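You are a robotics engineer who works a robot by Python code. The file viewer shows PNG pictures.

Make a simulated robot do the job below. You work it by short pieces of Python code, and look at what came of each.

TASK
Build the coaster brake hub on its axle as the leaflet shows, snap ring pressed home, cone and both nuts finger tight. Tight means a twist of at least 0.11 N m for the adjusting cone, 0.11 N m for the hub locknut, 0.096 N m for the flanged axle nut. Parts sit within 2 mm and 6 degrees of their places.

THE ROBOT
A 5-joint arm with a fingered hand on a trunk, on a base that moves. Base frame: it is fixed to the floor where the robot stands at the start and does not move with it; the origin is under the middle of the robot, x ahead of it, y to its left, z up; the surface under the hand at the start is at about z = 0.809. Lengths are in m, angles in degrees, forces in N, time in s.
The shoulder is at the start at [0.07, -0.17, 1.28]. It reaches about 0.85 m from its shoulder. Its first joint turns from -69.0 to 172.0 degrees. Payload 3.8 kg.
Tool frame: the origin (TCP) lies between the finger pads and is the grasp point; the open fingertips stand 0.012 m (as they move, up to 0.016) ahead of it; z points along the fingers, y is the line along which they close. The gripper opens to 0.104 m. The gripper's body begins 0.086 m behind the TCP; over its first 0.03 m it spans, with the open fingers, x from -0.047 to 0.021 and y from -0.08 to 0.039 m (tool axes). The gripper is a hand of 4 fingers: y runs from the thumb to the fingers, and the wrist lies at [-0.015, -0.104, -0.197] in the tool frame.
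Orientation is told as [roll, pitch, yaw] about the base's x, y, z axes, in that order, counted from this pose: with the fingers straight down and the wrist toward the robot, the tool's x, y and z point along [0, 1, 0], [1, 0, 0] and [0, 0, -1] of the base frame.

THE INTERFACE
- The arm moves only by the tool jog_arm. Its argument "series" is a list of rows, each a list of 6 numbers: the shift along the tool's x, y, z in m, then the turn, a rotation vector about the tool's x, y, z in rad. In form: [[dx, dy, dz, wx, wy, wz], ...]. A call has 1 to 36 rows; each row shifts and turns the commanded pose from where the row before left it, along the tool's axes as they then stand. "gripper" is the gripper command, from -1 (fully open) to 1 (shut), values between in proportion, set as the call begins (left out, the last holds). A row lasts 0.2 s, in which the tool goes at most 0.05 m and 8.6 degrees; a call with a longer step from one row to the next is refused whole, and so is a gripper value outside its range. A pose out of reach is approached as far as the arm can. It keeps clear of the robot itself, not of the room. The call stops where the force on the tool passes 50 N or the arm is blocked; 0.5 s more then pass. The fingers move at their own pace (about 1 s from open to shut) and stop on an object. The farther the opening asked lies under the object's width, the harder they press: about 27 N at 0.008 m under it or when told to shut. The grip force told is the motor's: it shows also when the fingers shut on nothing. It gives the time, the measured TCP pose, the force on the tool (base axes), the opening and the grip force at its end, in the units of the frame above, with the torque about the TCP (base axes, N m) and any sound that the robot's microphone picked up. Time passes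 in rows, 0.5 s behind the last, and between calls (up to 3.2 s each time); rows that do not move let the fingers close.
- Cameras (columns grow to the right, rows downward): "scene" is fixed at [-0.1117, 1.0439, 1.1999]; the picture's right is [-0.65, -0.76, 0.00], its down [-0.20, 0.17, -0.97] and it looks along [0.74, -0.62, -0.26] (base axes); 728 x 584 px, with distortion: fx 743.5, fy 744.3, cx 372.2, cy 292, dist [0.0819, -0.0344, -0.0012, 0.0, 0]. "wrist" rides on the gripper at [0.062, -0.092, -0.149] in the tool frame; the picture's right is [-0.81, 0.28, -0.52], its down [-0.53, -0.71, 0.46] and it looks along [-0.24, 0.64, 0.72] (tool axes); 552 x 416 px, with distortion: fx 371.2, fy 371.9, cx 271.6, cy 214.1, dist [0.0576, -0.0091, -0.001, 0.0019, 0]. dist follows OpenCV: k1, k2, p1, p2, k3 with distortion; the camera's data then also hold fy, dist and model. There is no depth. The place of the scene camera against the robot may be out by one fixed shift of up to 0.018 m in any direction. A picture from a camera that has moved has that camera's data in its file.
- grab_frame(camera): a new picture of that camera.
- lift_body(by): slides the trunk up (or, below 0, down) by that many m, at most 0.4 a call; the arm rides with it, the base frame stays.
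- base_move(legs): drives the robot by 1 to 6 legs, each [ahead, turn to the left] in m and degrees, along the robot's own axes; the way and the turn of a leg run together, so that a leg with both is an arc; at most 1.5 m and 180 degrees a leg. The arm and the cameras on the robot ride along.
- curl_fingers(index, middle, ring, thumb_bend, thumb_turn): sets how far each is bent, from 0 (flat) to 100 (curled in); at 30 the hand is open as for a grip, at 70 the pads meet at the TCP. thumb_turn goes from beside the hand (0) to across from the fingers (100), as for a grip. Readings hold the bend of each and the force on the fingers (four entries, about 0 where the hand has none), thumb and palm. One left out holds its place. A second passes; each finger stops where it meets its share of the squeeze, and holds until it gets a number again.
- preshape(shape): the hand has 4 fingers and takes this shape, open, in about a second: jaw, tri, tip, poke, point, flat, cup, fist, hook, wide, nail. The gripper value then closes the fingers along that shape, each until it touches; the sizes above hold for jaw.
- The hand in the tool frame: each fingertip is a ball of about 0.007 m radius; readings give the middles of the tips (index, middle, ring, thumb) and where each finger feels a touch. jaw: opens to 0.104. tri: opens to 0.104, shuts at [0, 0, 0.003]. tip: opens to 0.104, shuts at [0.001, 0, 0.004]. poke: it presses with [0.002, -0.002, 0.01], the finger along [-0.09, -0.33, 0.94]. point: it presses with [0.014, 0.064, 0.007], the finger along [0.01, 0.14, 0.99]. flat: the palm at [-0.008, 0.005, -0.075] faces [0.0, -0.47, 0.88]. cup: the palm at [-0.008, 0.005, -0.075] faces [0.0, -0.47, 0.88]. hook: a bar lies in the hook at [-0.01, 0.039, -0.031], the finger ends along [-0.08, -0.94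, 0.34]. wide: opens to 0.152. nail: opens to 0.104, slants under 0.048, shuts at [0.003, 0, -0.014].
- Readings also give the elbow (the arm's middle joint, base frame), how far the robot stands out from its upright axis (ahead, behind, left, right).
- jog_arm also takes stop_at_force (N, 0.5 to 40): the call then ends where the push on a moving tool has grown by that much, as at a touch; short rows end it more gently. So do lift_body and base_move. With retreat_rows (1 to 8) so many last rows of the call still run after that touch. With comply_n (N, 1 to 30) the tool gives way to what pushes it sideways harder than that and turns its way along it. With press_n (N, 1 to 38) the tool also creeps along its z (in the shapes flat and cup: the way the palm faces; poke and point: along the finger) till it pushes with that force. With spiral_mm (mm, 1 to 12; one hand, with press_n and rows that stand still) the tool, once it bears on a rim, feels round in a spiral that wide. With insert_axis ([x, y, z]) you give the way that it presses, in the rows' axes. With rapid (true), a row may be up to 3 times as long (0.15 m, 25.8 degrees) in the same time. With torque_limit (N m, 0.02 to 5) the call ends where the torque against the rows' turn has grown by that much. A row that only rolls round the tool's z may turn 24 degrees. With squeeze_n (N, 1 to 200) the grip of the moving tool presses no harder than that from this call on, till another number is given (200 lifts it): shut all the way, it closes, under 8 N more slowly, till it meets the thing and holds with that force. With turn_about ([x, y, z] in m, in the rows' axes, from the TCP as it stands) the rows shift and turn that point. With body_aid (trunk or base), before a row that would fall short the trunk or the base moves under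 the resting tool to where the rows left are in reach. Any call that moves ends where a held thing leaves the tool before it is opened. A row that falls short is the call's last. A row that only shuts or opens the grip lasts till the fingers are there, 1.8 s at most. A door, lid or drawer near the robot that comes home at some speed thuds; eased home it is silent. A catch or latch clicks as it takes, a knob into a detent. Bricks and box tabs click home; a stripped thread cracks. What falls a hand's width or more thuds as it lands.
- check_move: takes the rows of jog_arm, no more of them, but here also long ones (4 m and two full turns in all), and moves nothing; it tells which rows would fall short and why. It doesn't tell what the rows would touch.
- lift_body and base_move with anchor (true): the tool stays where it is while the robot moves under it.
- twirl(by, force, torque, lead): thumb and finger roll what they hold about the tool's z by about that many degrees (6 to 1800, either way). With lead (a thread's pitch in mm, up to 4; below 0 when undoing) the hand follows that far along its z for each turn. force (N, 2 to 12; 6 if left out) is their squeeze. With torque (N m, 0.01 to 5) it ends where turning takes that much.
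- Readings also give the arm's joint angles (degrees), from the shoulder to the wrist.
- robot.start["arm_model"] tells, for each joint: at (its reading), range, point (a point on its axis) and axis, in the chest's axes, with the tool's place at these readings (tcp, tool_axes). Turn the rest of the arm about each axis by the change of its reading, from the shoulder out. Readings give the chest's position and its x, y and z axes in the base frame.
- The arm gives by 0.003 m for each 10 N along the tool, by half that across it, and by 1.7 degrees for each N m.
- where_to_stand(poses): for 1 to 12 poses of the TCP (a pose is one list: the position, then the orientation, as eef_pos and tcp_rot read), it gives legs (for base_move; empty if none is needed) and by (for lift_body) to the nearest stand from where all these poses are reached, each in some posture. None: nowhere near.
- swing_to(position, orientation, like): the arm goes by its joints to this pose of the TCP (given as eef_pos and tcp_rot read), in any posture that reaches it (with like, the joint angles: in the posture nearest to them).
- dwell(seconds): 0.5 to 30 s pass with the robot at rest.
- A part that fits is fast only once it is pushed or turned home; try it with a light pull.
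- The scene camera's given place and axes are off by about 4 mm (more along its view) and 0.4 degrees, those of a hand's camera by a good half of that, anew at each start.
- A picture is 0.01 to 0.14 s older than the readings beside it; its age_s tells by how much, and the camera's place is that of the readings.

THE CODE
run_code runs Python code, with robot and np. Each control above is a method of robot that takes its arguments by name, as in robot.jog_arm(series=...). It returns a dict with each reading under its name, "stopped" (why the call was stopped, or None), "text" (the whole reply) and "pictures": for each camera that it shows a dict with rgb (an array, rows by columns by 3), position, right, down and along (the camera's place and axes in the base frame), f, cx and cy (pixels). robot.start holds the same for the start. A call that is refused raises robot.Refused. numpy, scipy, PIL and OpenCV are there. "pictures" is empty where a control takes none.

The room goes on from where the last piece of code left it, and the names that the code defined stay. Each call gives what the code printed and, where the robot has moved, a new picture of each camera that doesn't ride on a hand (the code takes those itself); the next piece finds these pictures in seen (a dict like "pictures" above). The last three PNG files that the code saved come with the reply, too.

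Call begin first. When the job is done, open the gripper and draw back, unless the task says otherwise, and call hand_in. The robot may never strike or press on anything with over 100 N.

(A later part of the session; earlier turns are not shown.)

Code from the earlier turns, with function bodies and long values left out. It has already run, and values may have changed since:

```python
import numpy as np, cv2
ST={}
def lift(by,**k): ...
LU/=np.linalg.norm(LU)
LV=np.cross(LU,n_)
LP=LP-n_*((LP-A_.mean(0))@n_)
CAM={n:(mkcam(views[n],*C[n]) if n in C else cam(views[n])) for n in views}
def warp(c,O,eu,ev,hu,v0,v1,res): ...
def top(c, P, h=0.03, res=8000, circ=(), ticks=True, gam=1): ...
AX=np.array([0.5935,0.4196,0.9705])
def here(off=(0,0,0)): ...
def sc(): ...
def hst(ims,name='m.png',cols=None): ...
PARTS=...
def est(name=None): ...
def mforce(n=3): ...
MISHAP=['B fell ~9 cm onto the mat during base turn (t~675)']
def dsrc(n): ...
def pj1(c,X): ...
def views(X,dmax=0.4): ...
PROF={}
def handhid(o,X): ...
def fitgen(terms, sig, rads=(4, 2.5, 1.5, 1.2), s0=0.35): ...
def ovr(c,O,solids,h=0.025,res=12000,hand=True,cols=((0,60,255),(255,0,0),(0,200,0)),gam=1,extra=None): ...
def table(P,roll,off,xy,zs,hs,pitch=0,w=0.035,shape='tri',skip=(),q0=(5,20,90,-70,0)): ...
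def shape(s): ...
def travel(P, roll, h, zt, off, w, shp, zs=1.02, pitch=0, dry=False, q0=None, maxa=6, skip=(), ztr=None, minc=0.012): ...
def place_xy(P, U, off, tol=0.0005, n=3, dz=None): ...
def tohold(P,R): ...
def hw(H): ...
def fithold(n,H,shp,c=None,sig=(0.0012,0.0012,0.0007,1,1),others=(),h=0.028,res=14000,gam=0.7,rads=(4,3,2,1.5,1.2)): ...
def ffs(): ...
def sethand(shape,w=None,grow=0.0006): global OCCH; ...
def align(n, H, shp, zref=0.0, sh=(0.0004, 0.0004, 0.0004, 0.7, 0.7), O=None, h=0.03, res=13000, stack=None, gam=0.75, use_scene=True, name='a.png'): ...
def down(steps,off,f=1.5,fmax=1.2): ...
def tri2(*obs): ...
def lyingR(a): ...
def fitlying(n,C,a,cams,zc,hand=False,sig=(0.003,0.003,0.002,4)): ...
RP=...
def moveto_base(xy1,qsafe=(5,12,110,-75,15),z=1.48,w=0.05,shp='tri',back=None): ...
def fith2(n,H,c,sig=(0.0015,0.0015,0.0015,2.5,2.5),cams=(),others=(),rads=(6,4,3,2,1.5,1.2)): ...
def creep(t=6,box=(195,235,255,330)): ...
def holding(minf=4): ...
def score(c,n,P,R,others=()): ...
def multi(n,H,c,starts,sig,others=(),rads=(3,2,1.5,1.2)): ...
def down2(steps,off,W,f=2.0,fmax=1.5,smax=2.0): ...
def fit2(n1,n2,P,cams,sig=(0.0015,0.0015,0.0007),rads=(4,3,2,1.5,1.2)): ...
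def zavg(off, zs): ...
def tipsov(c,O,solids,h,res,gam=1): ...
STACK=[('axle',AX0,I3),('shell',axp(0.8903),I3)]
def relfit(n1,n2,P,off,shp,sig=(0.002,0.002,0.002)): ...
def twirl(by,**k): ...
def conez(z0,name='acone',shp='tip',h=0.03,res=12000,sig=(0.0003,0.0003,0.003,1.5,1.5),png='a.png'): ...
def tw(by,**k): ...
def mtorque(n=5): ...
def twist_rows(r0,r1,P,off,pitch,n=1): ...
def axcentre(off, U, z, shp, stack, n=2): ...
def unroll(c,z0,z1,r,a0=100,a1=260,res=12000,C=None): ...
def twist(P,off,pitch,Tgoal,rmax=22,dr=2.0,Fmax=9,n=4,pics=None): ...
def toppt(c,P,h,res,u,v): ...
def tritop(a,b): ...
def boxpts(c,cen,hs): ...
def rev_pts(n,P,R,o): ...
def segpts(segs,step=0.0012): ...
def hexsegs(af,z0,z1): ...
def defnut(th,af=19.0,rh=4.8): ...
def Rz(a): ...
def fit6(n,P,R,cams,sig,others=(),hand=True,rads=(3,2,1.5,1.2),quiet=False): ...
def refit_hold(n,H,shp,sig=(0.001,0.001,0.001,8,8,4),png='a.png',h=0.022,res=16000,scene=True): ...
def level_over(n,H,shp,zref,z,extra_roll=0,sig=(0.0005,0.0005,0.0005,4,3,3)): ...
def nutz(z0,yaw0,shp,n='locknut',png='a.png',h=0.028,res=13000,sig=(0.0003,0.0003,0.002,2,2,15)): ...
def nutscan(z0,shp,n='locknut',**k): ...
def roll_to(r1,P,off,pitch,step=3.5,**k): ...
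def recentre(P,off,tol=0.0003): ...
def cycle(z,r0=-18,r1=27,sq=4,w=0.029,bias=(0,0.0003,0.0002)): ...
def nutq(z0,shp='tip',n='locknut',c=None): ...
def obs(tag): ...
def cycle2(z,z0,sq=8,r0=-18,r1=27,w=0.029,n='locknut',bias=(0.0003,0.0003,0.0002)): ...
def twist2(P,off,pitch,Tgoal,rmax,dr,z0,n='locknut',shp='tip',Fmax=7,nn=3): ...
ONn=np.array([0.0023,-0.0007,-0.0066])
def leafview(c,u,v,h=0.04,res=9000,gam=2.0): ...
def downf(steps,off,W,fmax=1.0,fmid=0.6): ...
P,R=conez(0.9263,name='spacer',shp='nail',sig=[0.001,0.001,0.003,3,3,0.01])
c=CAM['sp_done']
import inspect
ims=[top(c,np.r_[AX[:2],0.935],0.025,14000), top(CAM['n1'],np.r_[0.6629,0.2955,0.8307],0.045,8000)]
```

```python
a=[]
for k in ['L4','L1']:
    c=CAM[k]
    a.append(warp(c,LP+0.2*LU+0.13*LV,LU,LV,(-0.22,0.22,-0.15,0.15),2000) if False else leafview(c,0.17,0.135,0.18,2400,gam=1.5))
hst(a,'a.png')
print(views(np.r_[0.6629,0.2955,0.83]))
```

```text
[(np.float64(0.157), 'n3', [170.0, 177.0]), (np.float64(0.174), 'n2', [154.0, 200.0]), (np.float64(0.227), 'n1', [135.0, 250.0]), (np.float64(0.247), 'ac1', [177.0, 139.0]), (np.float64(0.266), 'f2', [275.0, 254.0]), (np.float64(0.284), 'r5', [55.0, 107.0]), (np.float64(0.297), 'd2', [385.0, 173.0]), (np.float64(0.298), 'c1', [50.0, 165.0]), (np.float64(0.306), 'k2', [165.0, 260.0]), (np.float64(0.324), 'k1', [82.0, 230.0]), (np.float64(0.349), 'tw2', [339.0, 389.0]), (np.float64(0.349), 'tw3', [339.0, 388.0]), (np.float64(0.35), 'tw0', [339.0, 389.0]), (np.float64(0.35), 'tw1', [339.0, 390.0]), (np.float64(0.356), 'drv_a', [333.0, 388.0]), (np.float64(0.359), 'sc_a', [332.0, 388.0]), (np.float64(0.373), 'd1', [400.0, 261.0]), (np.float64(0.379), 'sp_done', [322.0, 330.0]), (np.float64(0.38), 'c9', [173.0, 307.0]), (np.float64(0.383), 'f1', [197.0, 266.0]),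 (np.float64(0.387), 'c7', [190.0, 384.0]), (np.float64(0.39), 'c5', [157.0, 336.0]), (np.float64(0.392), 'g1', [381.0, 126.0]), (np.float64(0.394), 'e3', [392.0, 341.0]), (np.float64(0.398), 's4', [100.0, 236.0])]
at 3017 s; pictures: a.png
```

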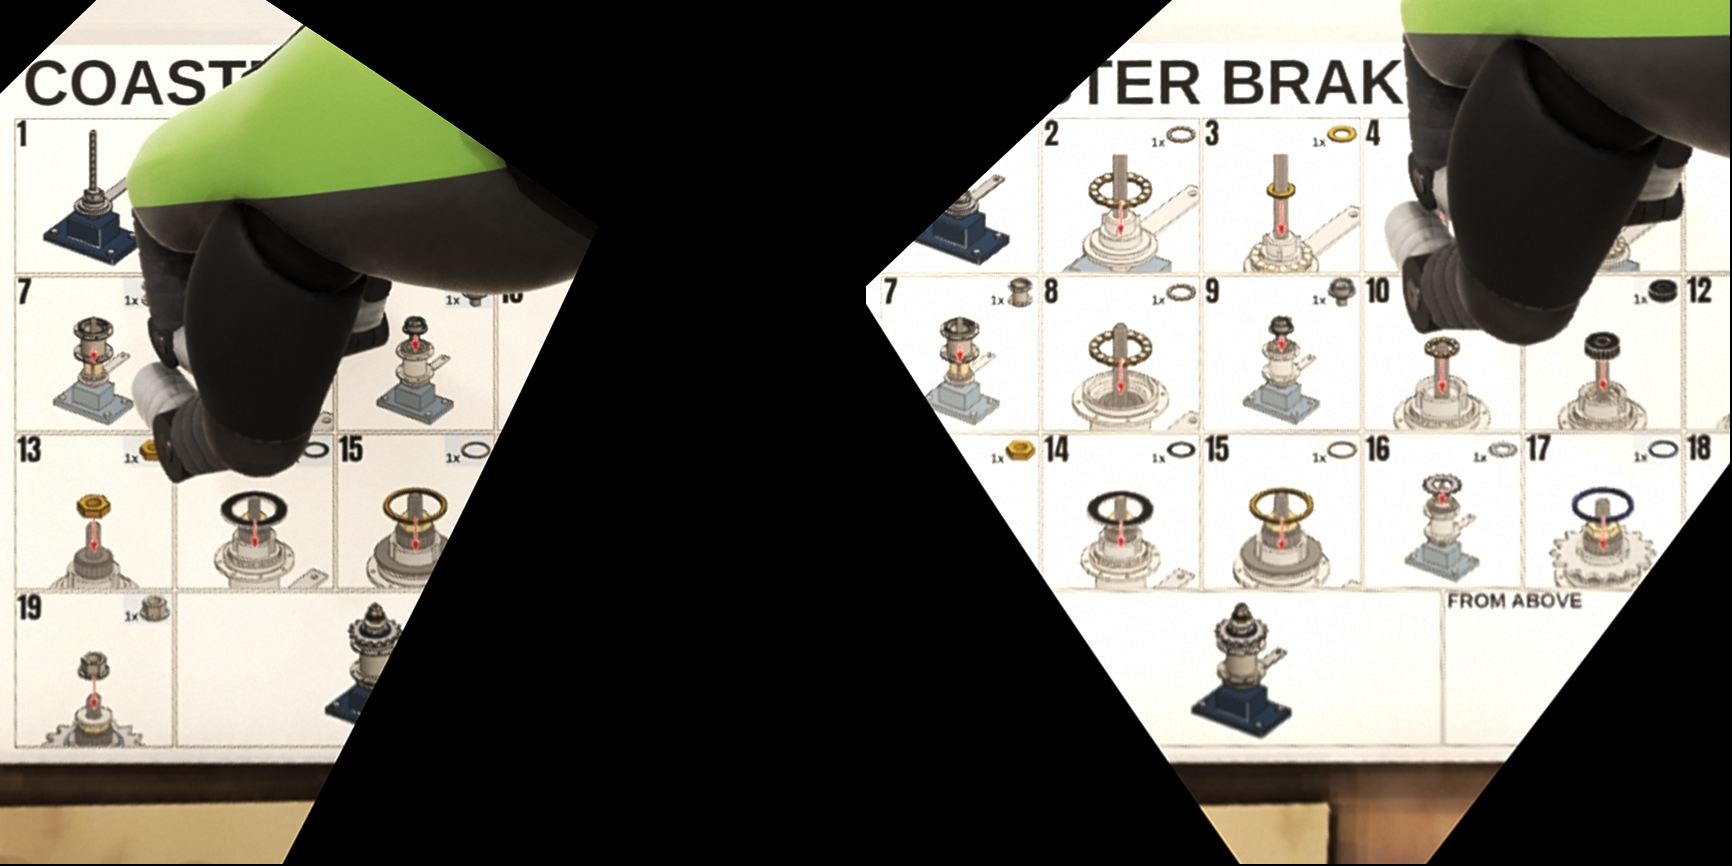

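```python
def lv_best(u,v,h=0.035,res=8000,k=2):
    X=LP+u*LU+v*LV
    vs=views(X,0.35); print([(round(float(a),3),b,c_) for a,b,c_ in vs[:6]])
    return [leafview(CAM[n],u,v,h,res,gam=1.6) for _,n,_ in vs[:k]]
ims=[]
for u,v in [(0.229,0.172),(0.297,0.172),(0.363,0.172),(0.31,0.235)]:
    ims+=lv_best(u,v,0.035,6500,3)
hst(ims,'a.png',cols=4)
ims=[]
for n in ['n3','n2','ac1','r5']:
    ims.append(ovr(CAM[n],np.r_[0.6629,0.2955,0.826],[],0.045,7000))
ims.append(ovr(sc(),np.r_[0.6629,0.2955,0.826],[],0.045,7000))
hst(ims,'b.png',cols=3)
```

```text
[(0.21, 'g1', [209.0, 131.0]), (0.272, 'k2', [384.0, 33.0]), (0.289, 'd2', [78.0, 208.0]), (0.326, 'L1', [169.0, 326.0]), (0.327, 'L3', [40.0, 301.0]), (0.331, 'tw2', [264.0, 137.0])]
[(0.264, 'g1', [249.0, 72.0]), (0.298, 'd2', [158.0, 152.0]), (0.303, 'k2', [331.0, 114.0]), (0.306, 'k1', [243.0, 73.0]), (0.323, 'L3', [118.0, 355.0]), (0.334, 'c7', [182.0, 197.0])]
[(0.276, 'r2', [41.0, 196.0]), (0.298, 'f2', [296.0, 63.0]), (0.321, 'd2', [222.0, 106.0]), (0.322, 'g1', [277.0, 32.0]), (0.325, 'L2', [102.0, 335.0]), (0.343, 'c7', [242.0, 240.0])]
[(0.284, 'k2', [250.0, 116.0]), (0.297, 'f2', [192.0, 101.0]), (0.302, 'k1', [155.0, 77.0]), (0.303, 'd2', [223.0, 206.0]), (0.303, 'g1', [276.0, 141.0]), (0.348, 'Bseat', [99.0, 295.0])]
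at 3017 s; pictures: a.png, b.png
```

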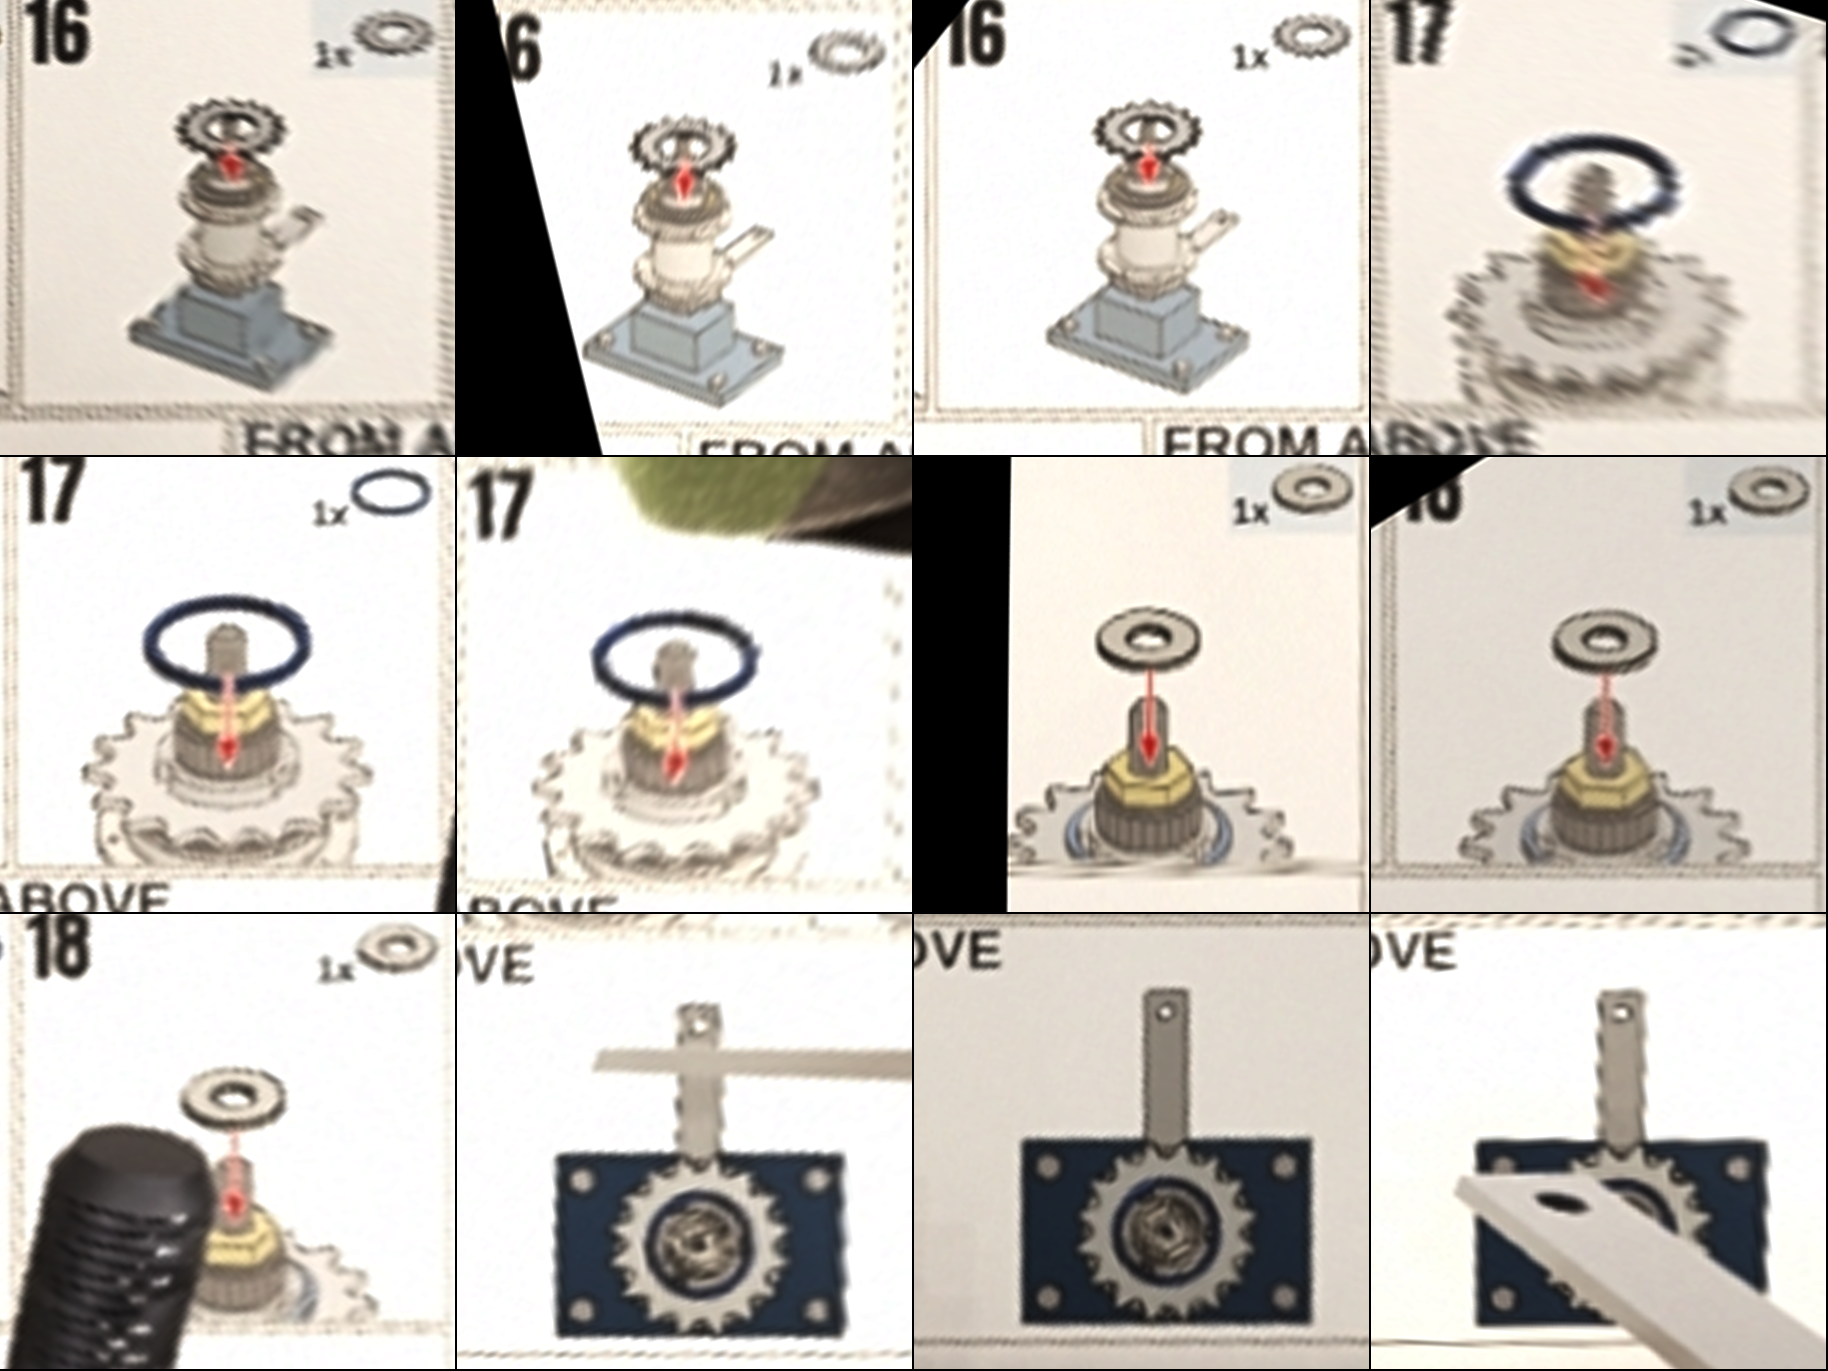

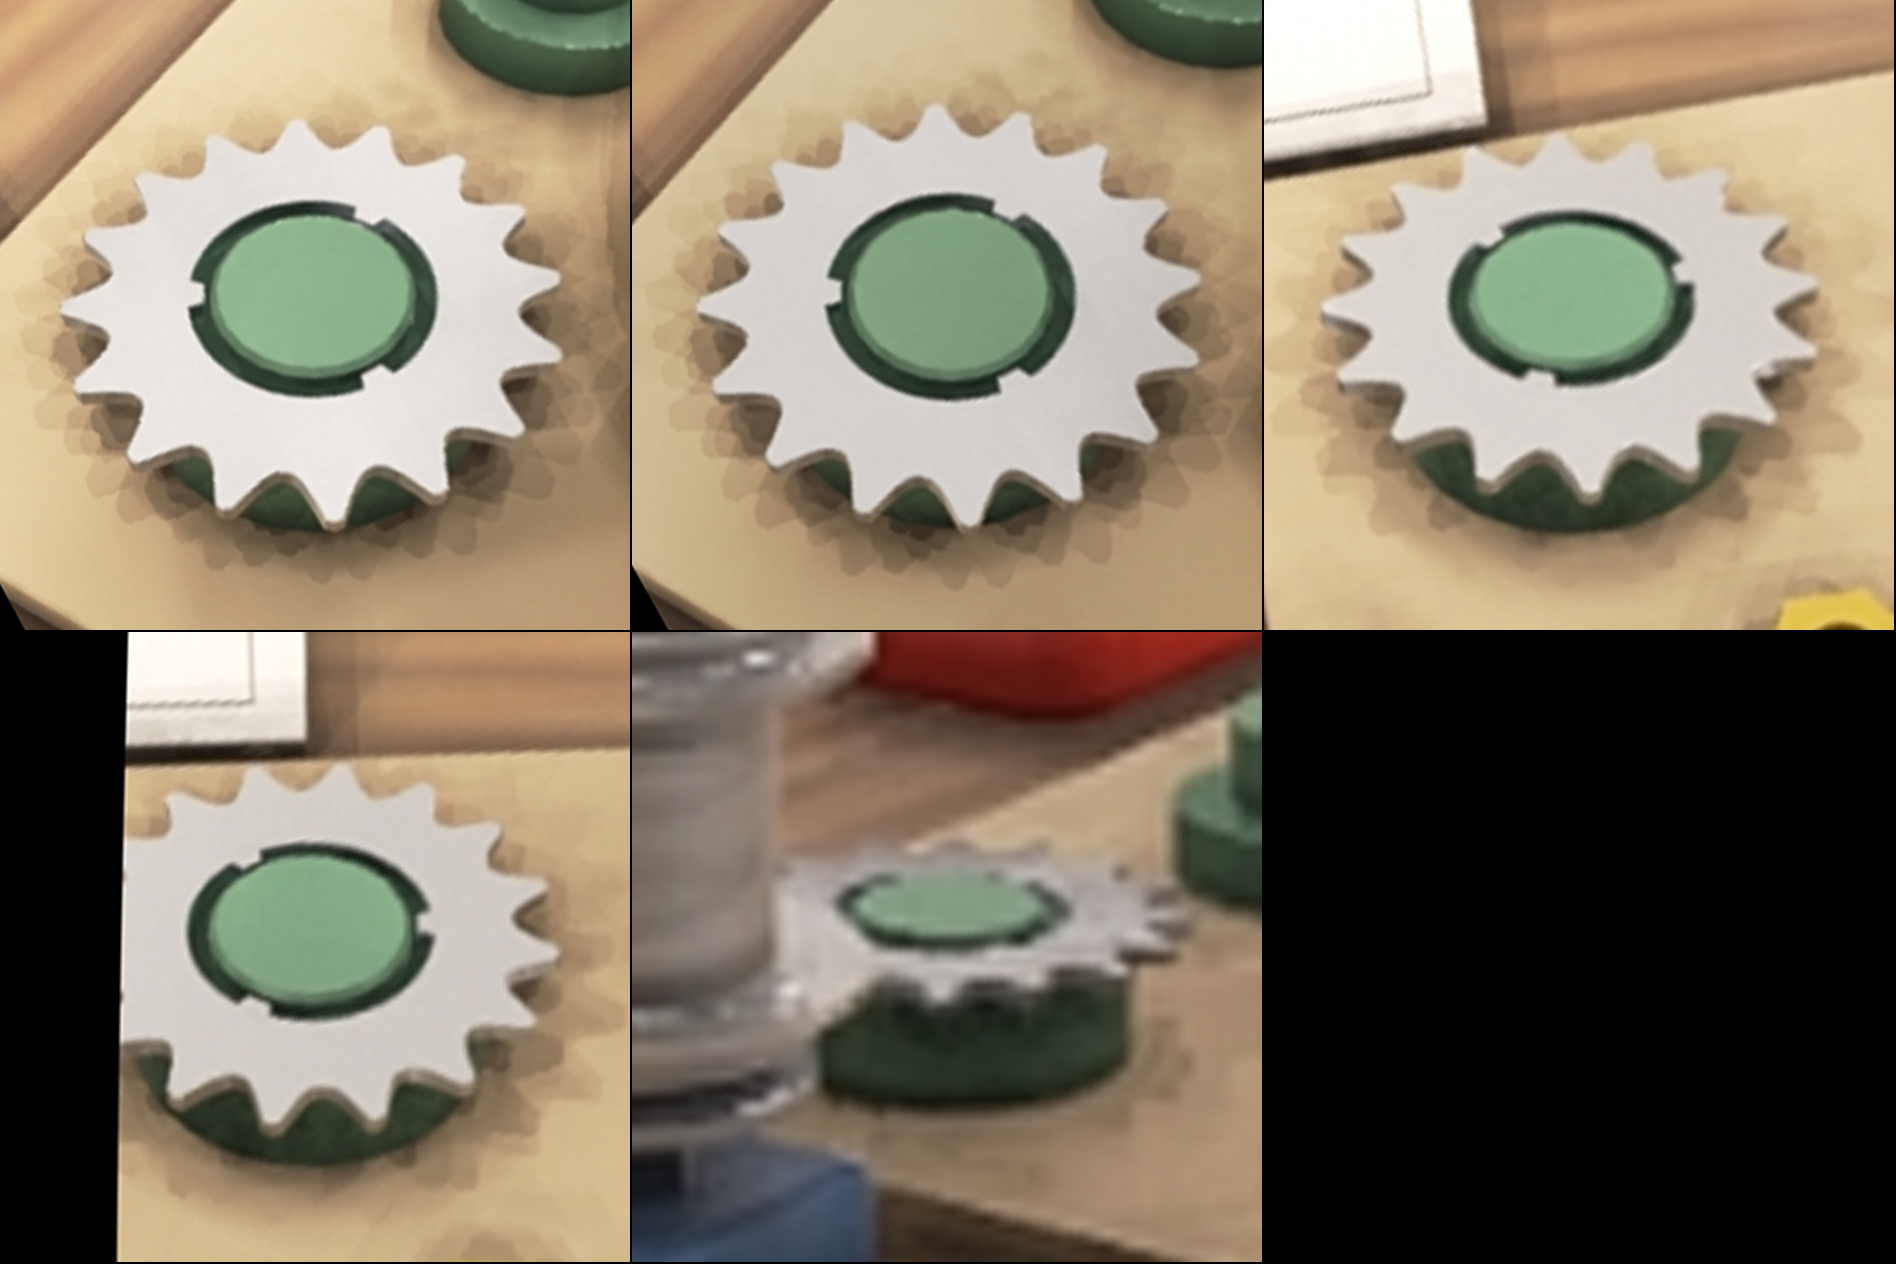

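```python
ims=[leafview(CAM[n],0.3165,0.2505,0.018,22000,gam=1.0) for n in ['f2','sp_done']]
c=est(); 
hst(ims,'a.png')
print([(round(float(a),3),b,c_) for a,b,c_ in views(LP+0.3165*LU+0.2505*LV,0.35)[:8]])
```

```text
[(0.283, 'k2', [227.0, 120.0]), (0.3, 'f2', [190.0, 124.0]), (0.305, 'k1', [132.0, 82.0]), (0.307, 'd2', [241.0, 216.0]), (0.316, 'g1', [283.0, 152.0]), (0.343, 'Bseat', [77.0, 295.0])]
at 3017 s; pictures: a.png
```

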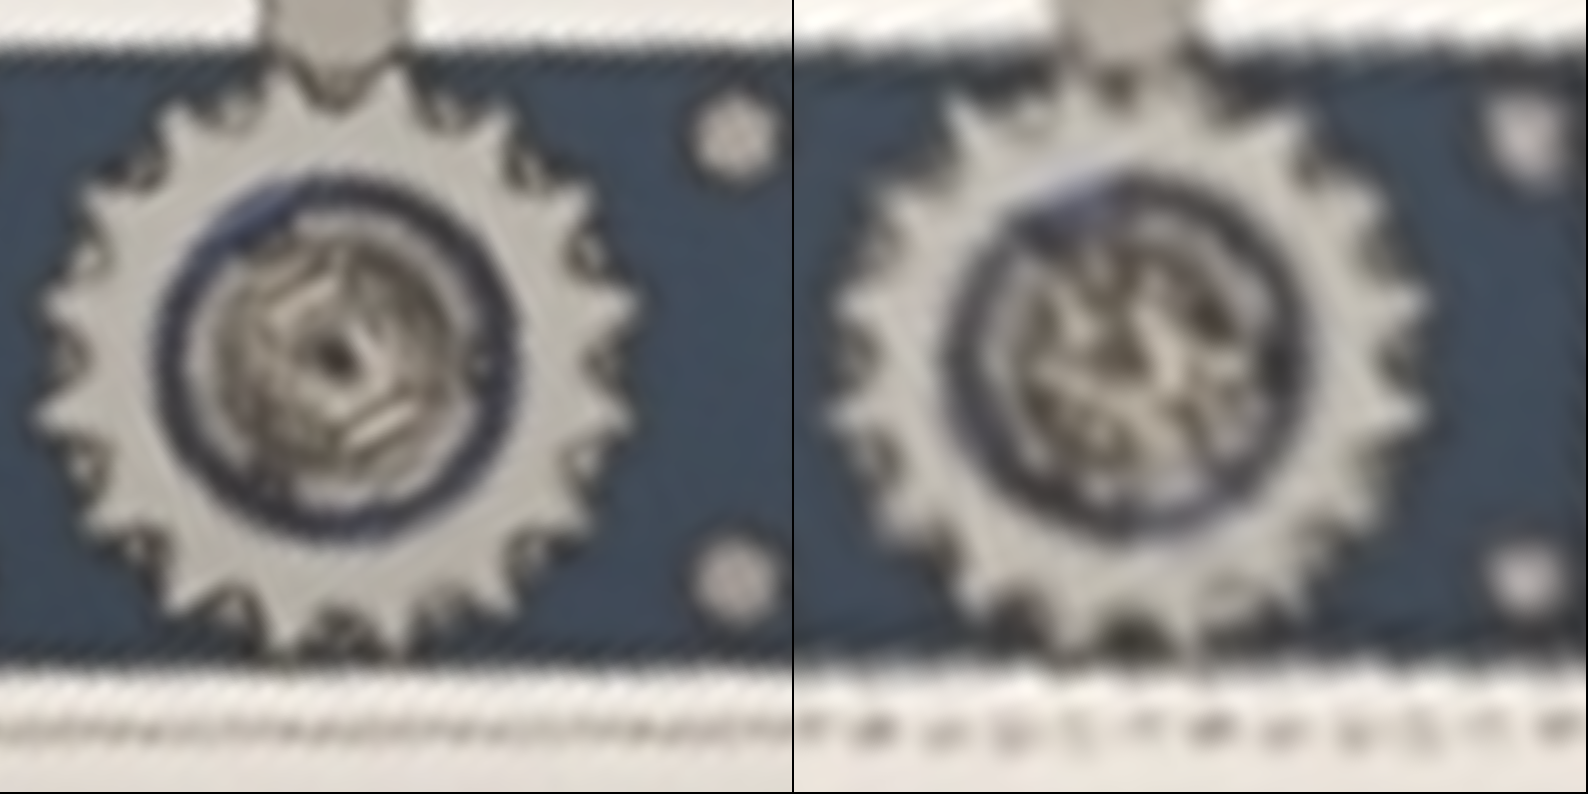

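```python
print([(round(float(a),3),b) for a,b,c_ in views(np.r_[0.6801,0.1977,0.85],0.35)[:12]])
ims=[top(CAM[n],np.r_[AX[:2]+[0.02,0],0.858],0.08,4500) for n in ['c7','c9']]
ims+=[top(CAM[n],np.r_[AX[:2],0.8175],0.08,4500) for n in ['c7','c9']]
hst(ims,'a.png',cols=2)
c=CAM['sp_done']
u1=unroll(c,0.925,0.939,0.0172,90,230,20000)
u2=unroll(sc(),0.925,0.939,0.0172,90,230,20000)
hst([u1,u2],'b.png',cols=1); print(u1.shape)
```

```text
[(0.216, 'n3'), (0.227, 'n2'), (0.244, 'r4'), (0.259, 'r3'), (0.266, 'n1'), (0.27, 'ac1'), (0.281, 'c1'), (0.284, 't1'), (0.291, 'r5'), (0.306, 'f2'), (0.306, 'r2'), (0.309, 'c0')]
(280, 841, 3)
at 3017 s; pictures: a.png, b.png
```

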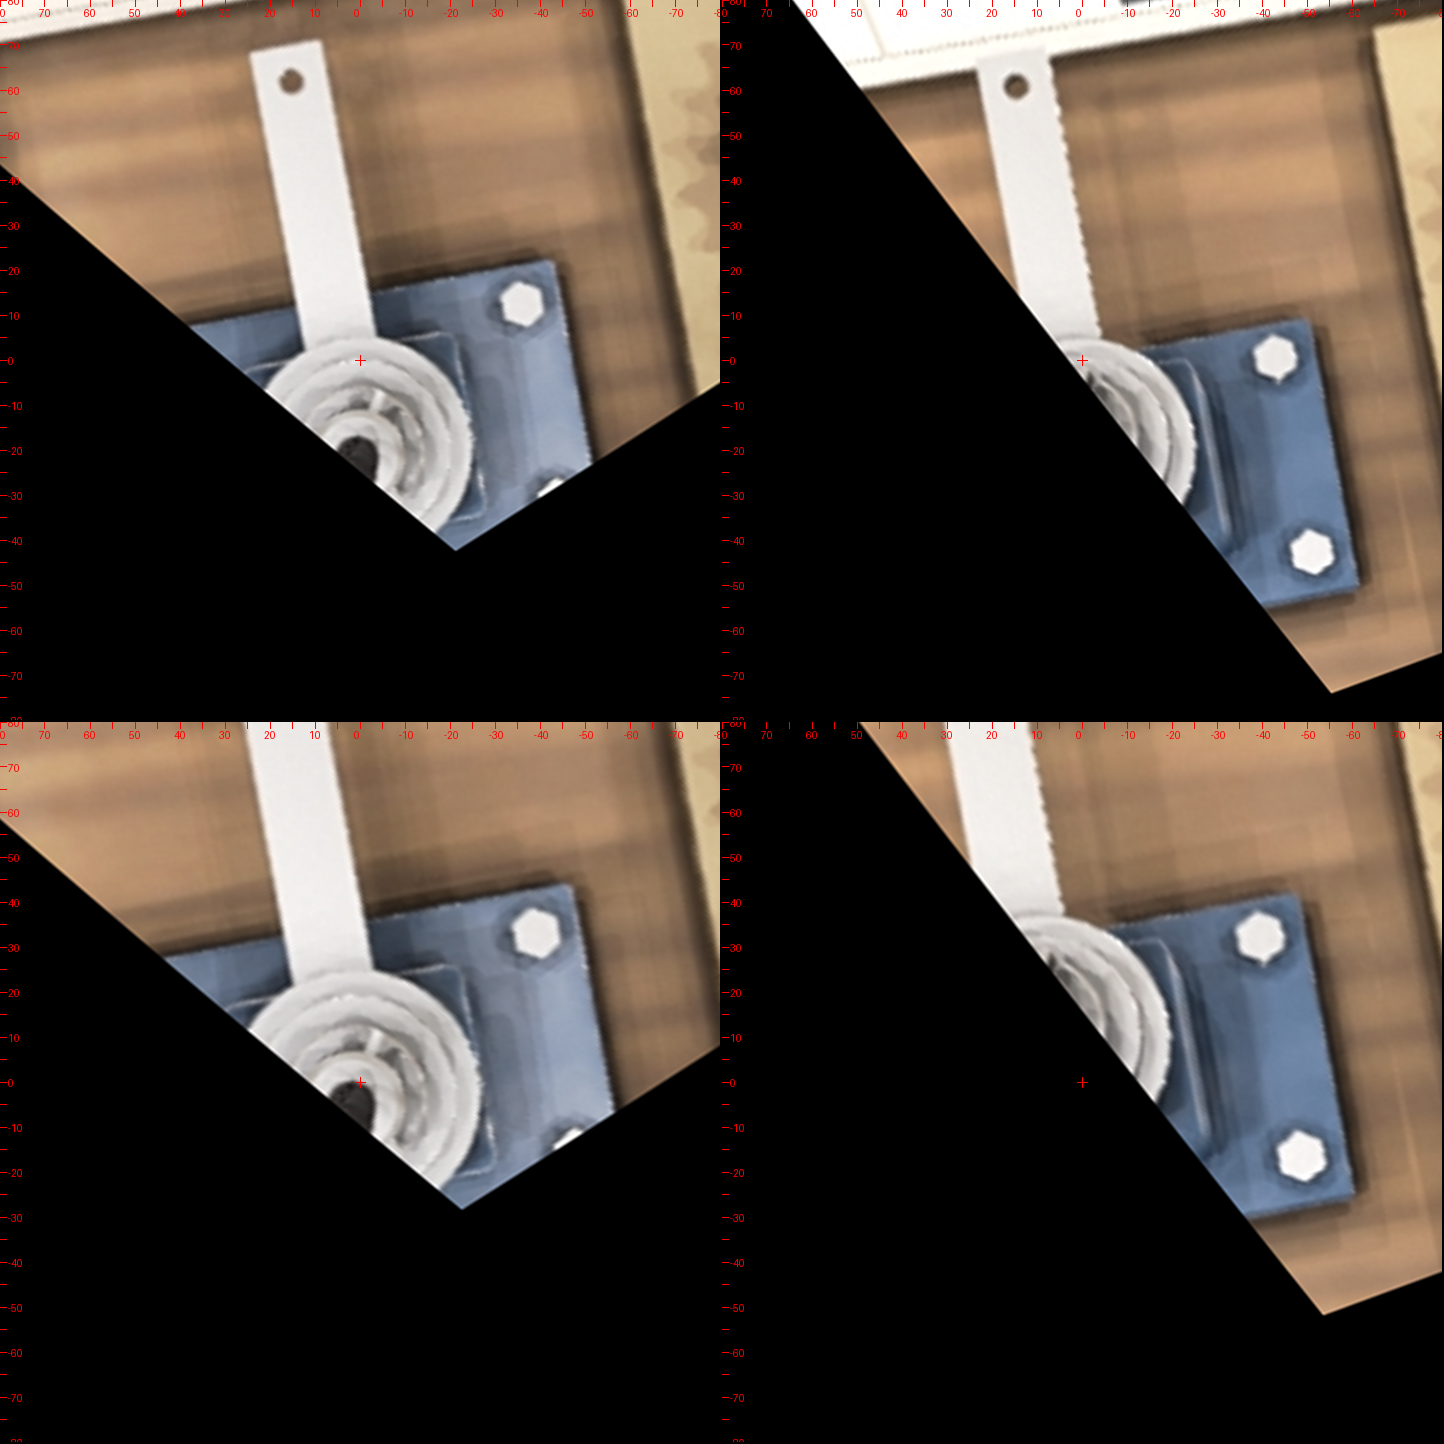

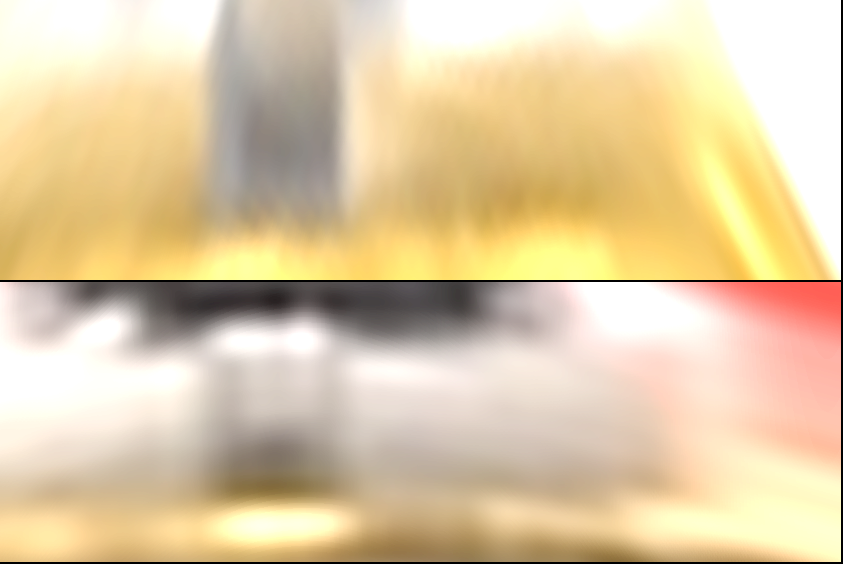

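```python
print(PROF['driver'].keys())
for k,v in PROF['driver'].items():
    if k in('poly',): print(np.round(np.array(v)*1000,1).tolist())
print([ (n,np.round(P,4)) for n,P,R in STACK])
ims=[top(CAM[n],np.r_[0.6801,0.1977,0.858],0.035,8000) for n in ['r4','r3','c1','t1','r5','c0']]
hst(ims,'a.png',cols=3)
```

```text
dict_keys(['poly', 'rings', 'sil'])
[[4.8, -36.0], [7.8, -36.0], [8.3, -35.0], [8.3, -19.0], [14.0, -17.5], [17.0, -14.0], [20.9, -13.0], [20.9, -11.5], [17.2, -11.5], [17.2, 0.0], [12.3, 0.0], [11.7, -0.6], [11.7, -4.0], [4.8, -5.5]]
[('axle', array([0.5935, 0.4196, 0.    ])), ('shell', array([0.5935, 0.4196, 0.8903])), ('driver', array([0.5935, 0.4196, 0.935 ])), ('scage', array([0.5935, 0.4196, 0.933 ])), ('acone', array([0.5935, 0.4196, 0.9447])), ('bwasher', array([0.5935, 0.4196, 0.9462])), ('locknut', array([0.5935, 0.4196, 0.9525])), ('cap', array([0.5935, 0.4196, 0.9247])), ('spacer', array([0.5935, 0.4196, 0.9264]))]
at 3017 s; pictures: a.png
```

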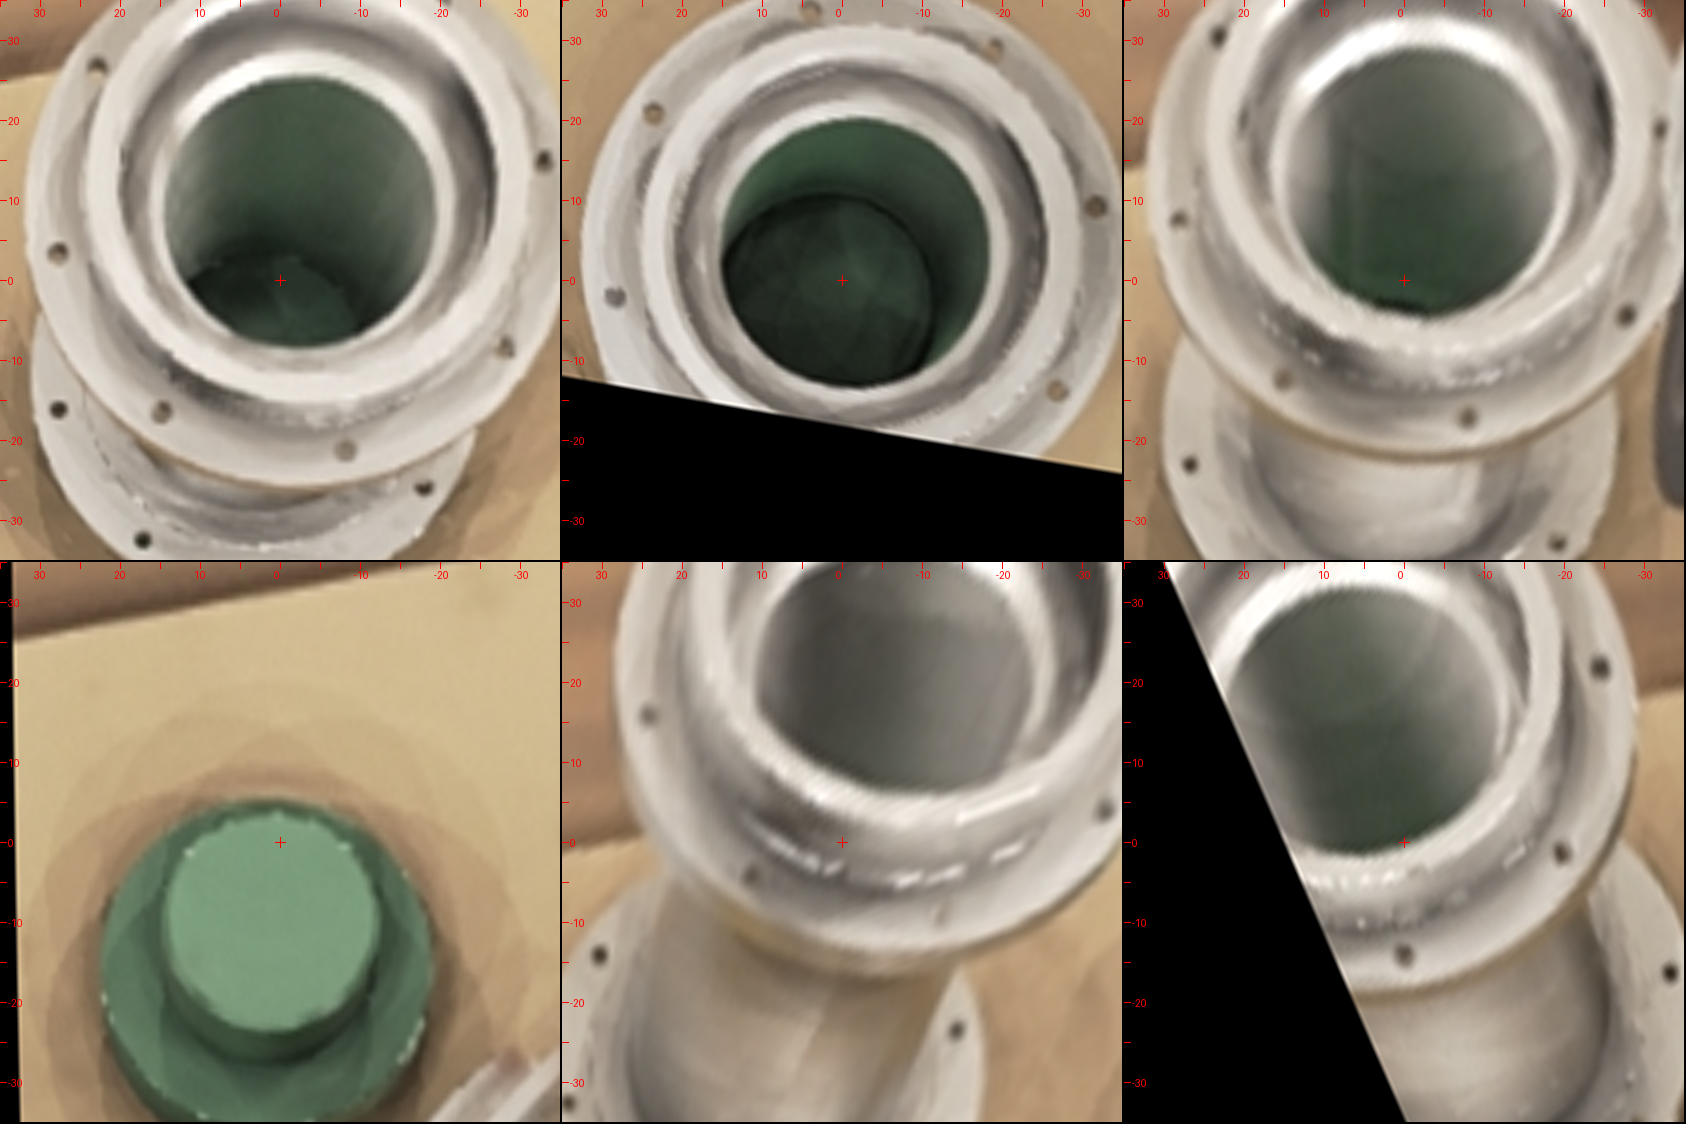

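```python
print({k:np.round(v,4).tolist() for k,v in PARTS.items()})
hst([CAM['drv1']['rgb'],CAM['drv2']['rgb'],CAM['drv_a']['rgb'],CAM['drv_b']['rgb']],'a.png',cols=2)
```

```text
{'peg2': [0.6117, 0.6212, 0.015, 0.829], 'spacer': [0.5864, 0.7594, 0.0198, 0.825], 'driver': [0.5996, 0.6904, 0.007, 0.836], 'pegc': [0.4823, 0.7395, 0.007, 0.836], 'pegs': [0.622, 0.552, 0.0035, 0.836], 'pegw': [0.513, 0.597, 0.009, 0.826], 'axle': [0.5935, 0.4196, 0.0045, 0.9705], 'cone': [0.5935, 0.4196, 0.025, 0.868], 'sprocket': [0.6629, 0.2955, 0.037, 0.831], 'block': [0.5935, 0.4196, 0.033, 0.842], 'plate': [0.5935, 0.4196, 0.062, 0.816], 'pegs_b': [0.622, 0.552, 0.0075, 0.824], 'peg2_b': [0.6117, 0.6212, 0.021, 0.823], 'silver': [0.5937, 0.1195, 0.0115, 0.827], 'scage': [0.5837, 0.1771, 0.011, 0.826], 'acone': [0.5713, 0.2365, 0.0036, 0.834], 'snap': [0.6965, 0.1098, 0.02, 0.827], 'cap': [0.712, 0.0303, 0.0252, 0.825], 'fnut': [0.6103, 0.0804, 0.012, 0.831], 'fpeg': [0.6044, 0.0617, 0.0038, 0.835], 'lpeg': [0.56, 0.2941, 0.004, 0.827], 'speg': [0.6801, 0.1977, 0.0145, 0.836], 'speg_b': [0.6801, 0.1977, 0.023, 0.823], 'hub': [0.5935, 0.4196, 0.032, 0.919], 'cpeg1': [0.5728, 0.8279, 0.02, 0.829], 'hub2': [0.5935, 0.4196, 0.0175, 0.936], 'hub3': [0.5935, 0.4196, 0.013, 0.945], 'fpeg_b': [0.6044, 0.0617, 0.0058, 0.823], 'wpeg': [0.6148, 0.0042, 0.0038, 0.829], 'wpeg_b': [0.6148, 0.0042, 0.008, 0.823], 'acone_b': [0.5713, 0.2365, 0.009, 0.823], 'lpeg_b': [0.56, 0.2941, 0.0095, 0.823], 'hub4': [0.5935, 0.4196, 0.011, 0.953], 'hub5': [0.5935, 0.4196, 0.027, 0.926]}
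at 3017 s; pictures: a.png
```

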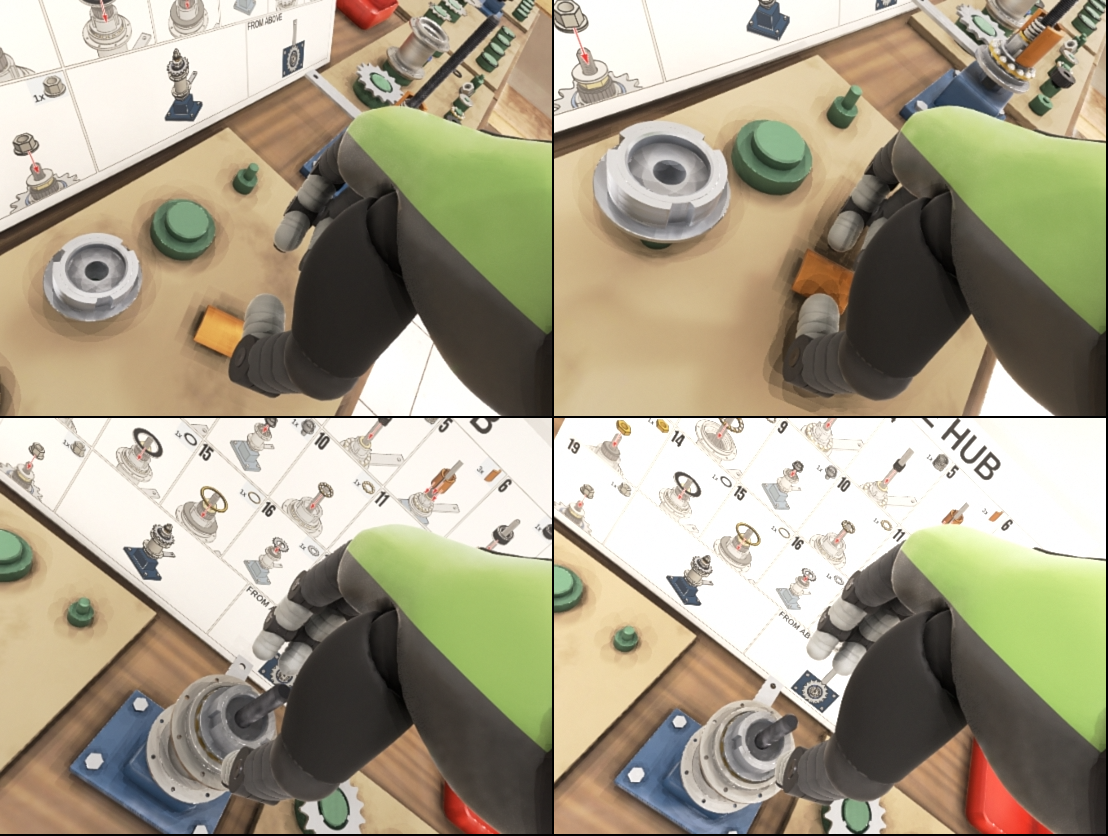

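```python
ims=[top(CAM[n],np.r_[0.5996,0.6904,0.859],0.028,12000) for n in ['drv1','drv2']]
hst(ims,'a.png')
```

```text
at 3017 s; pictures: a.png
```

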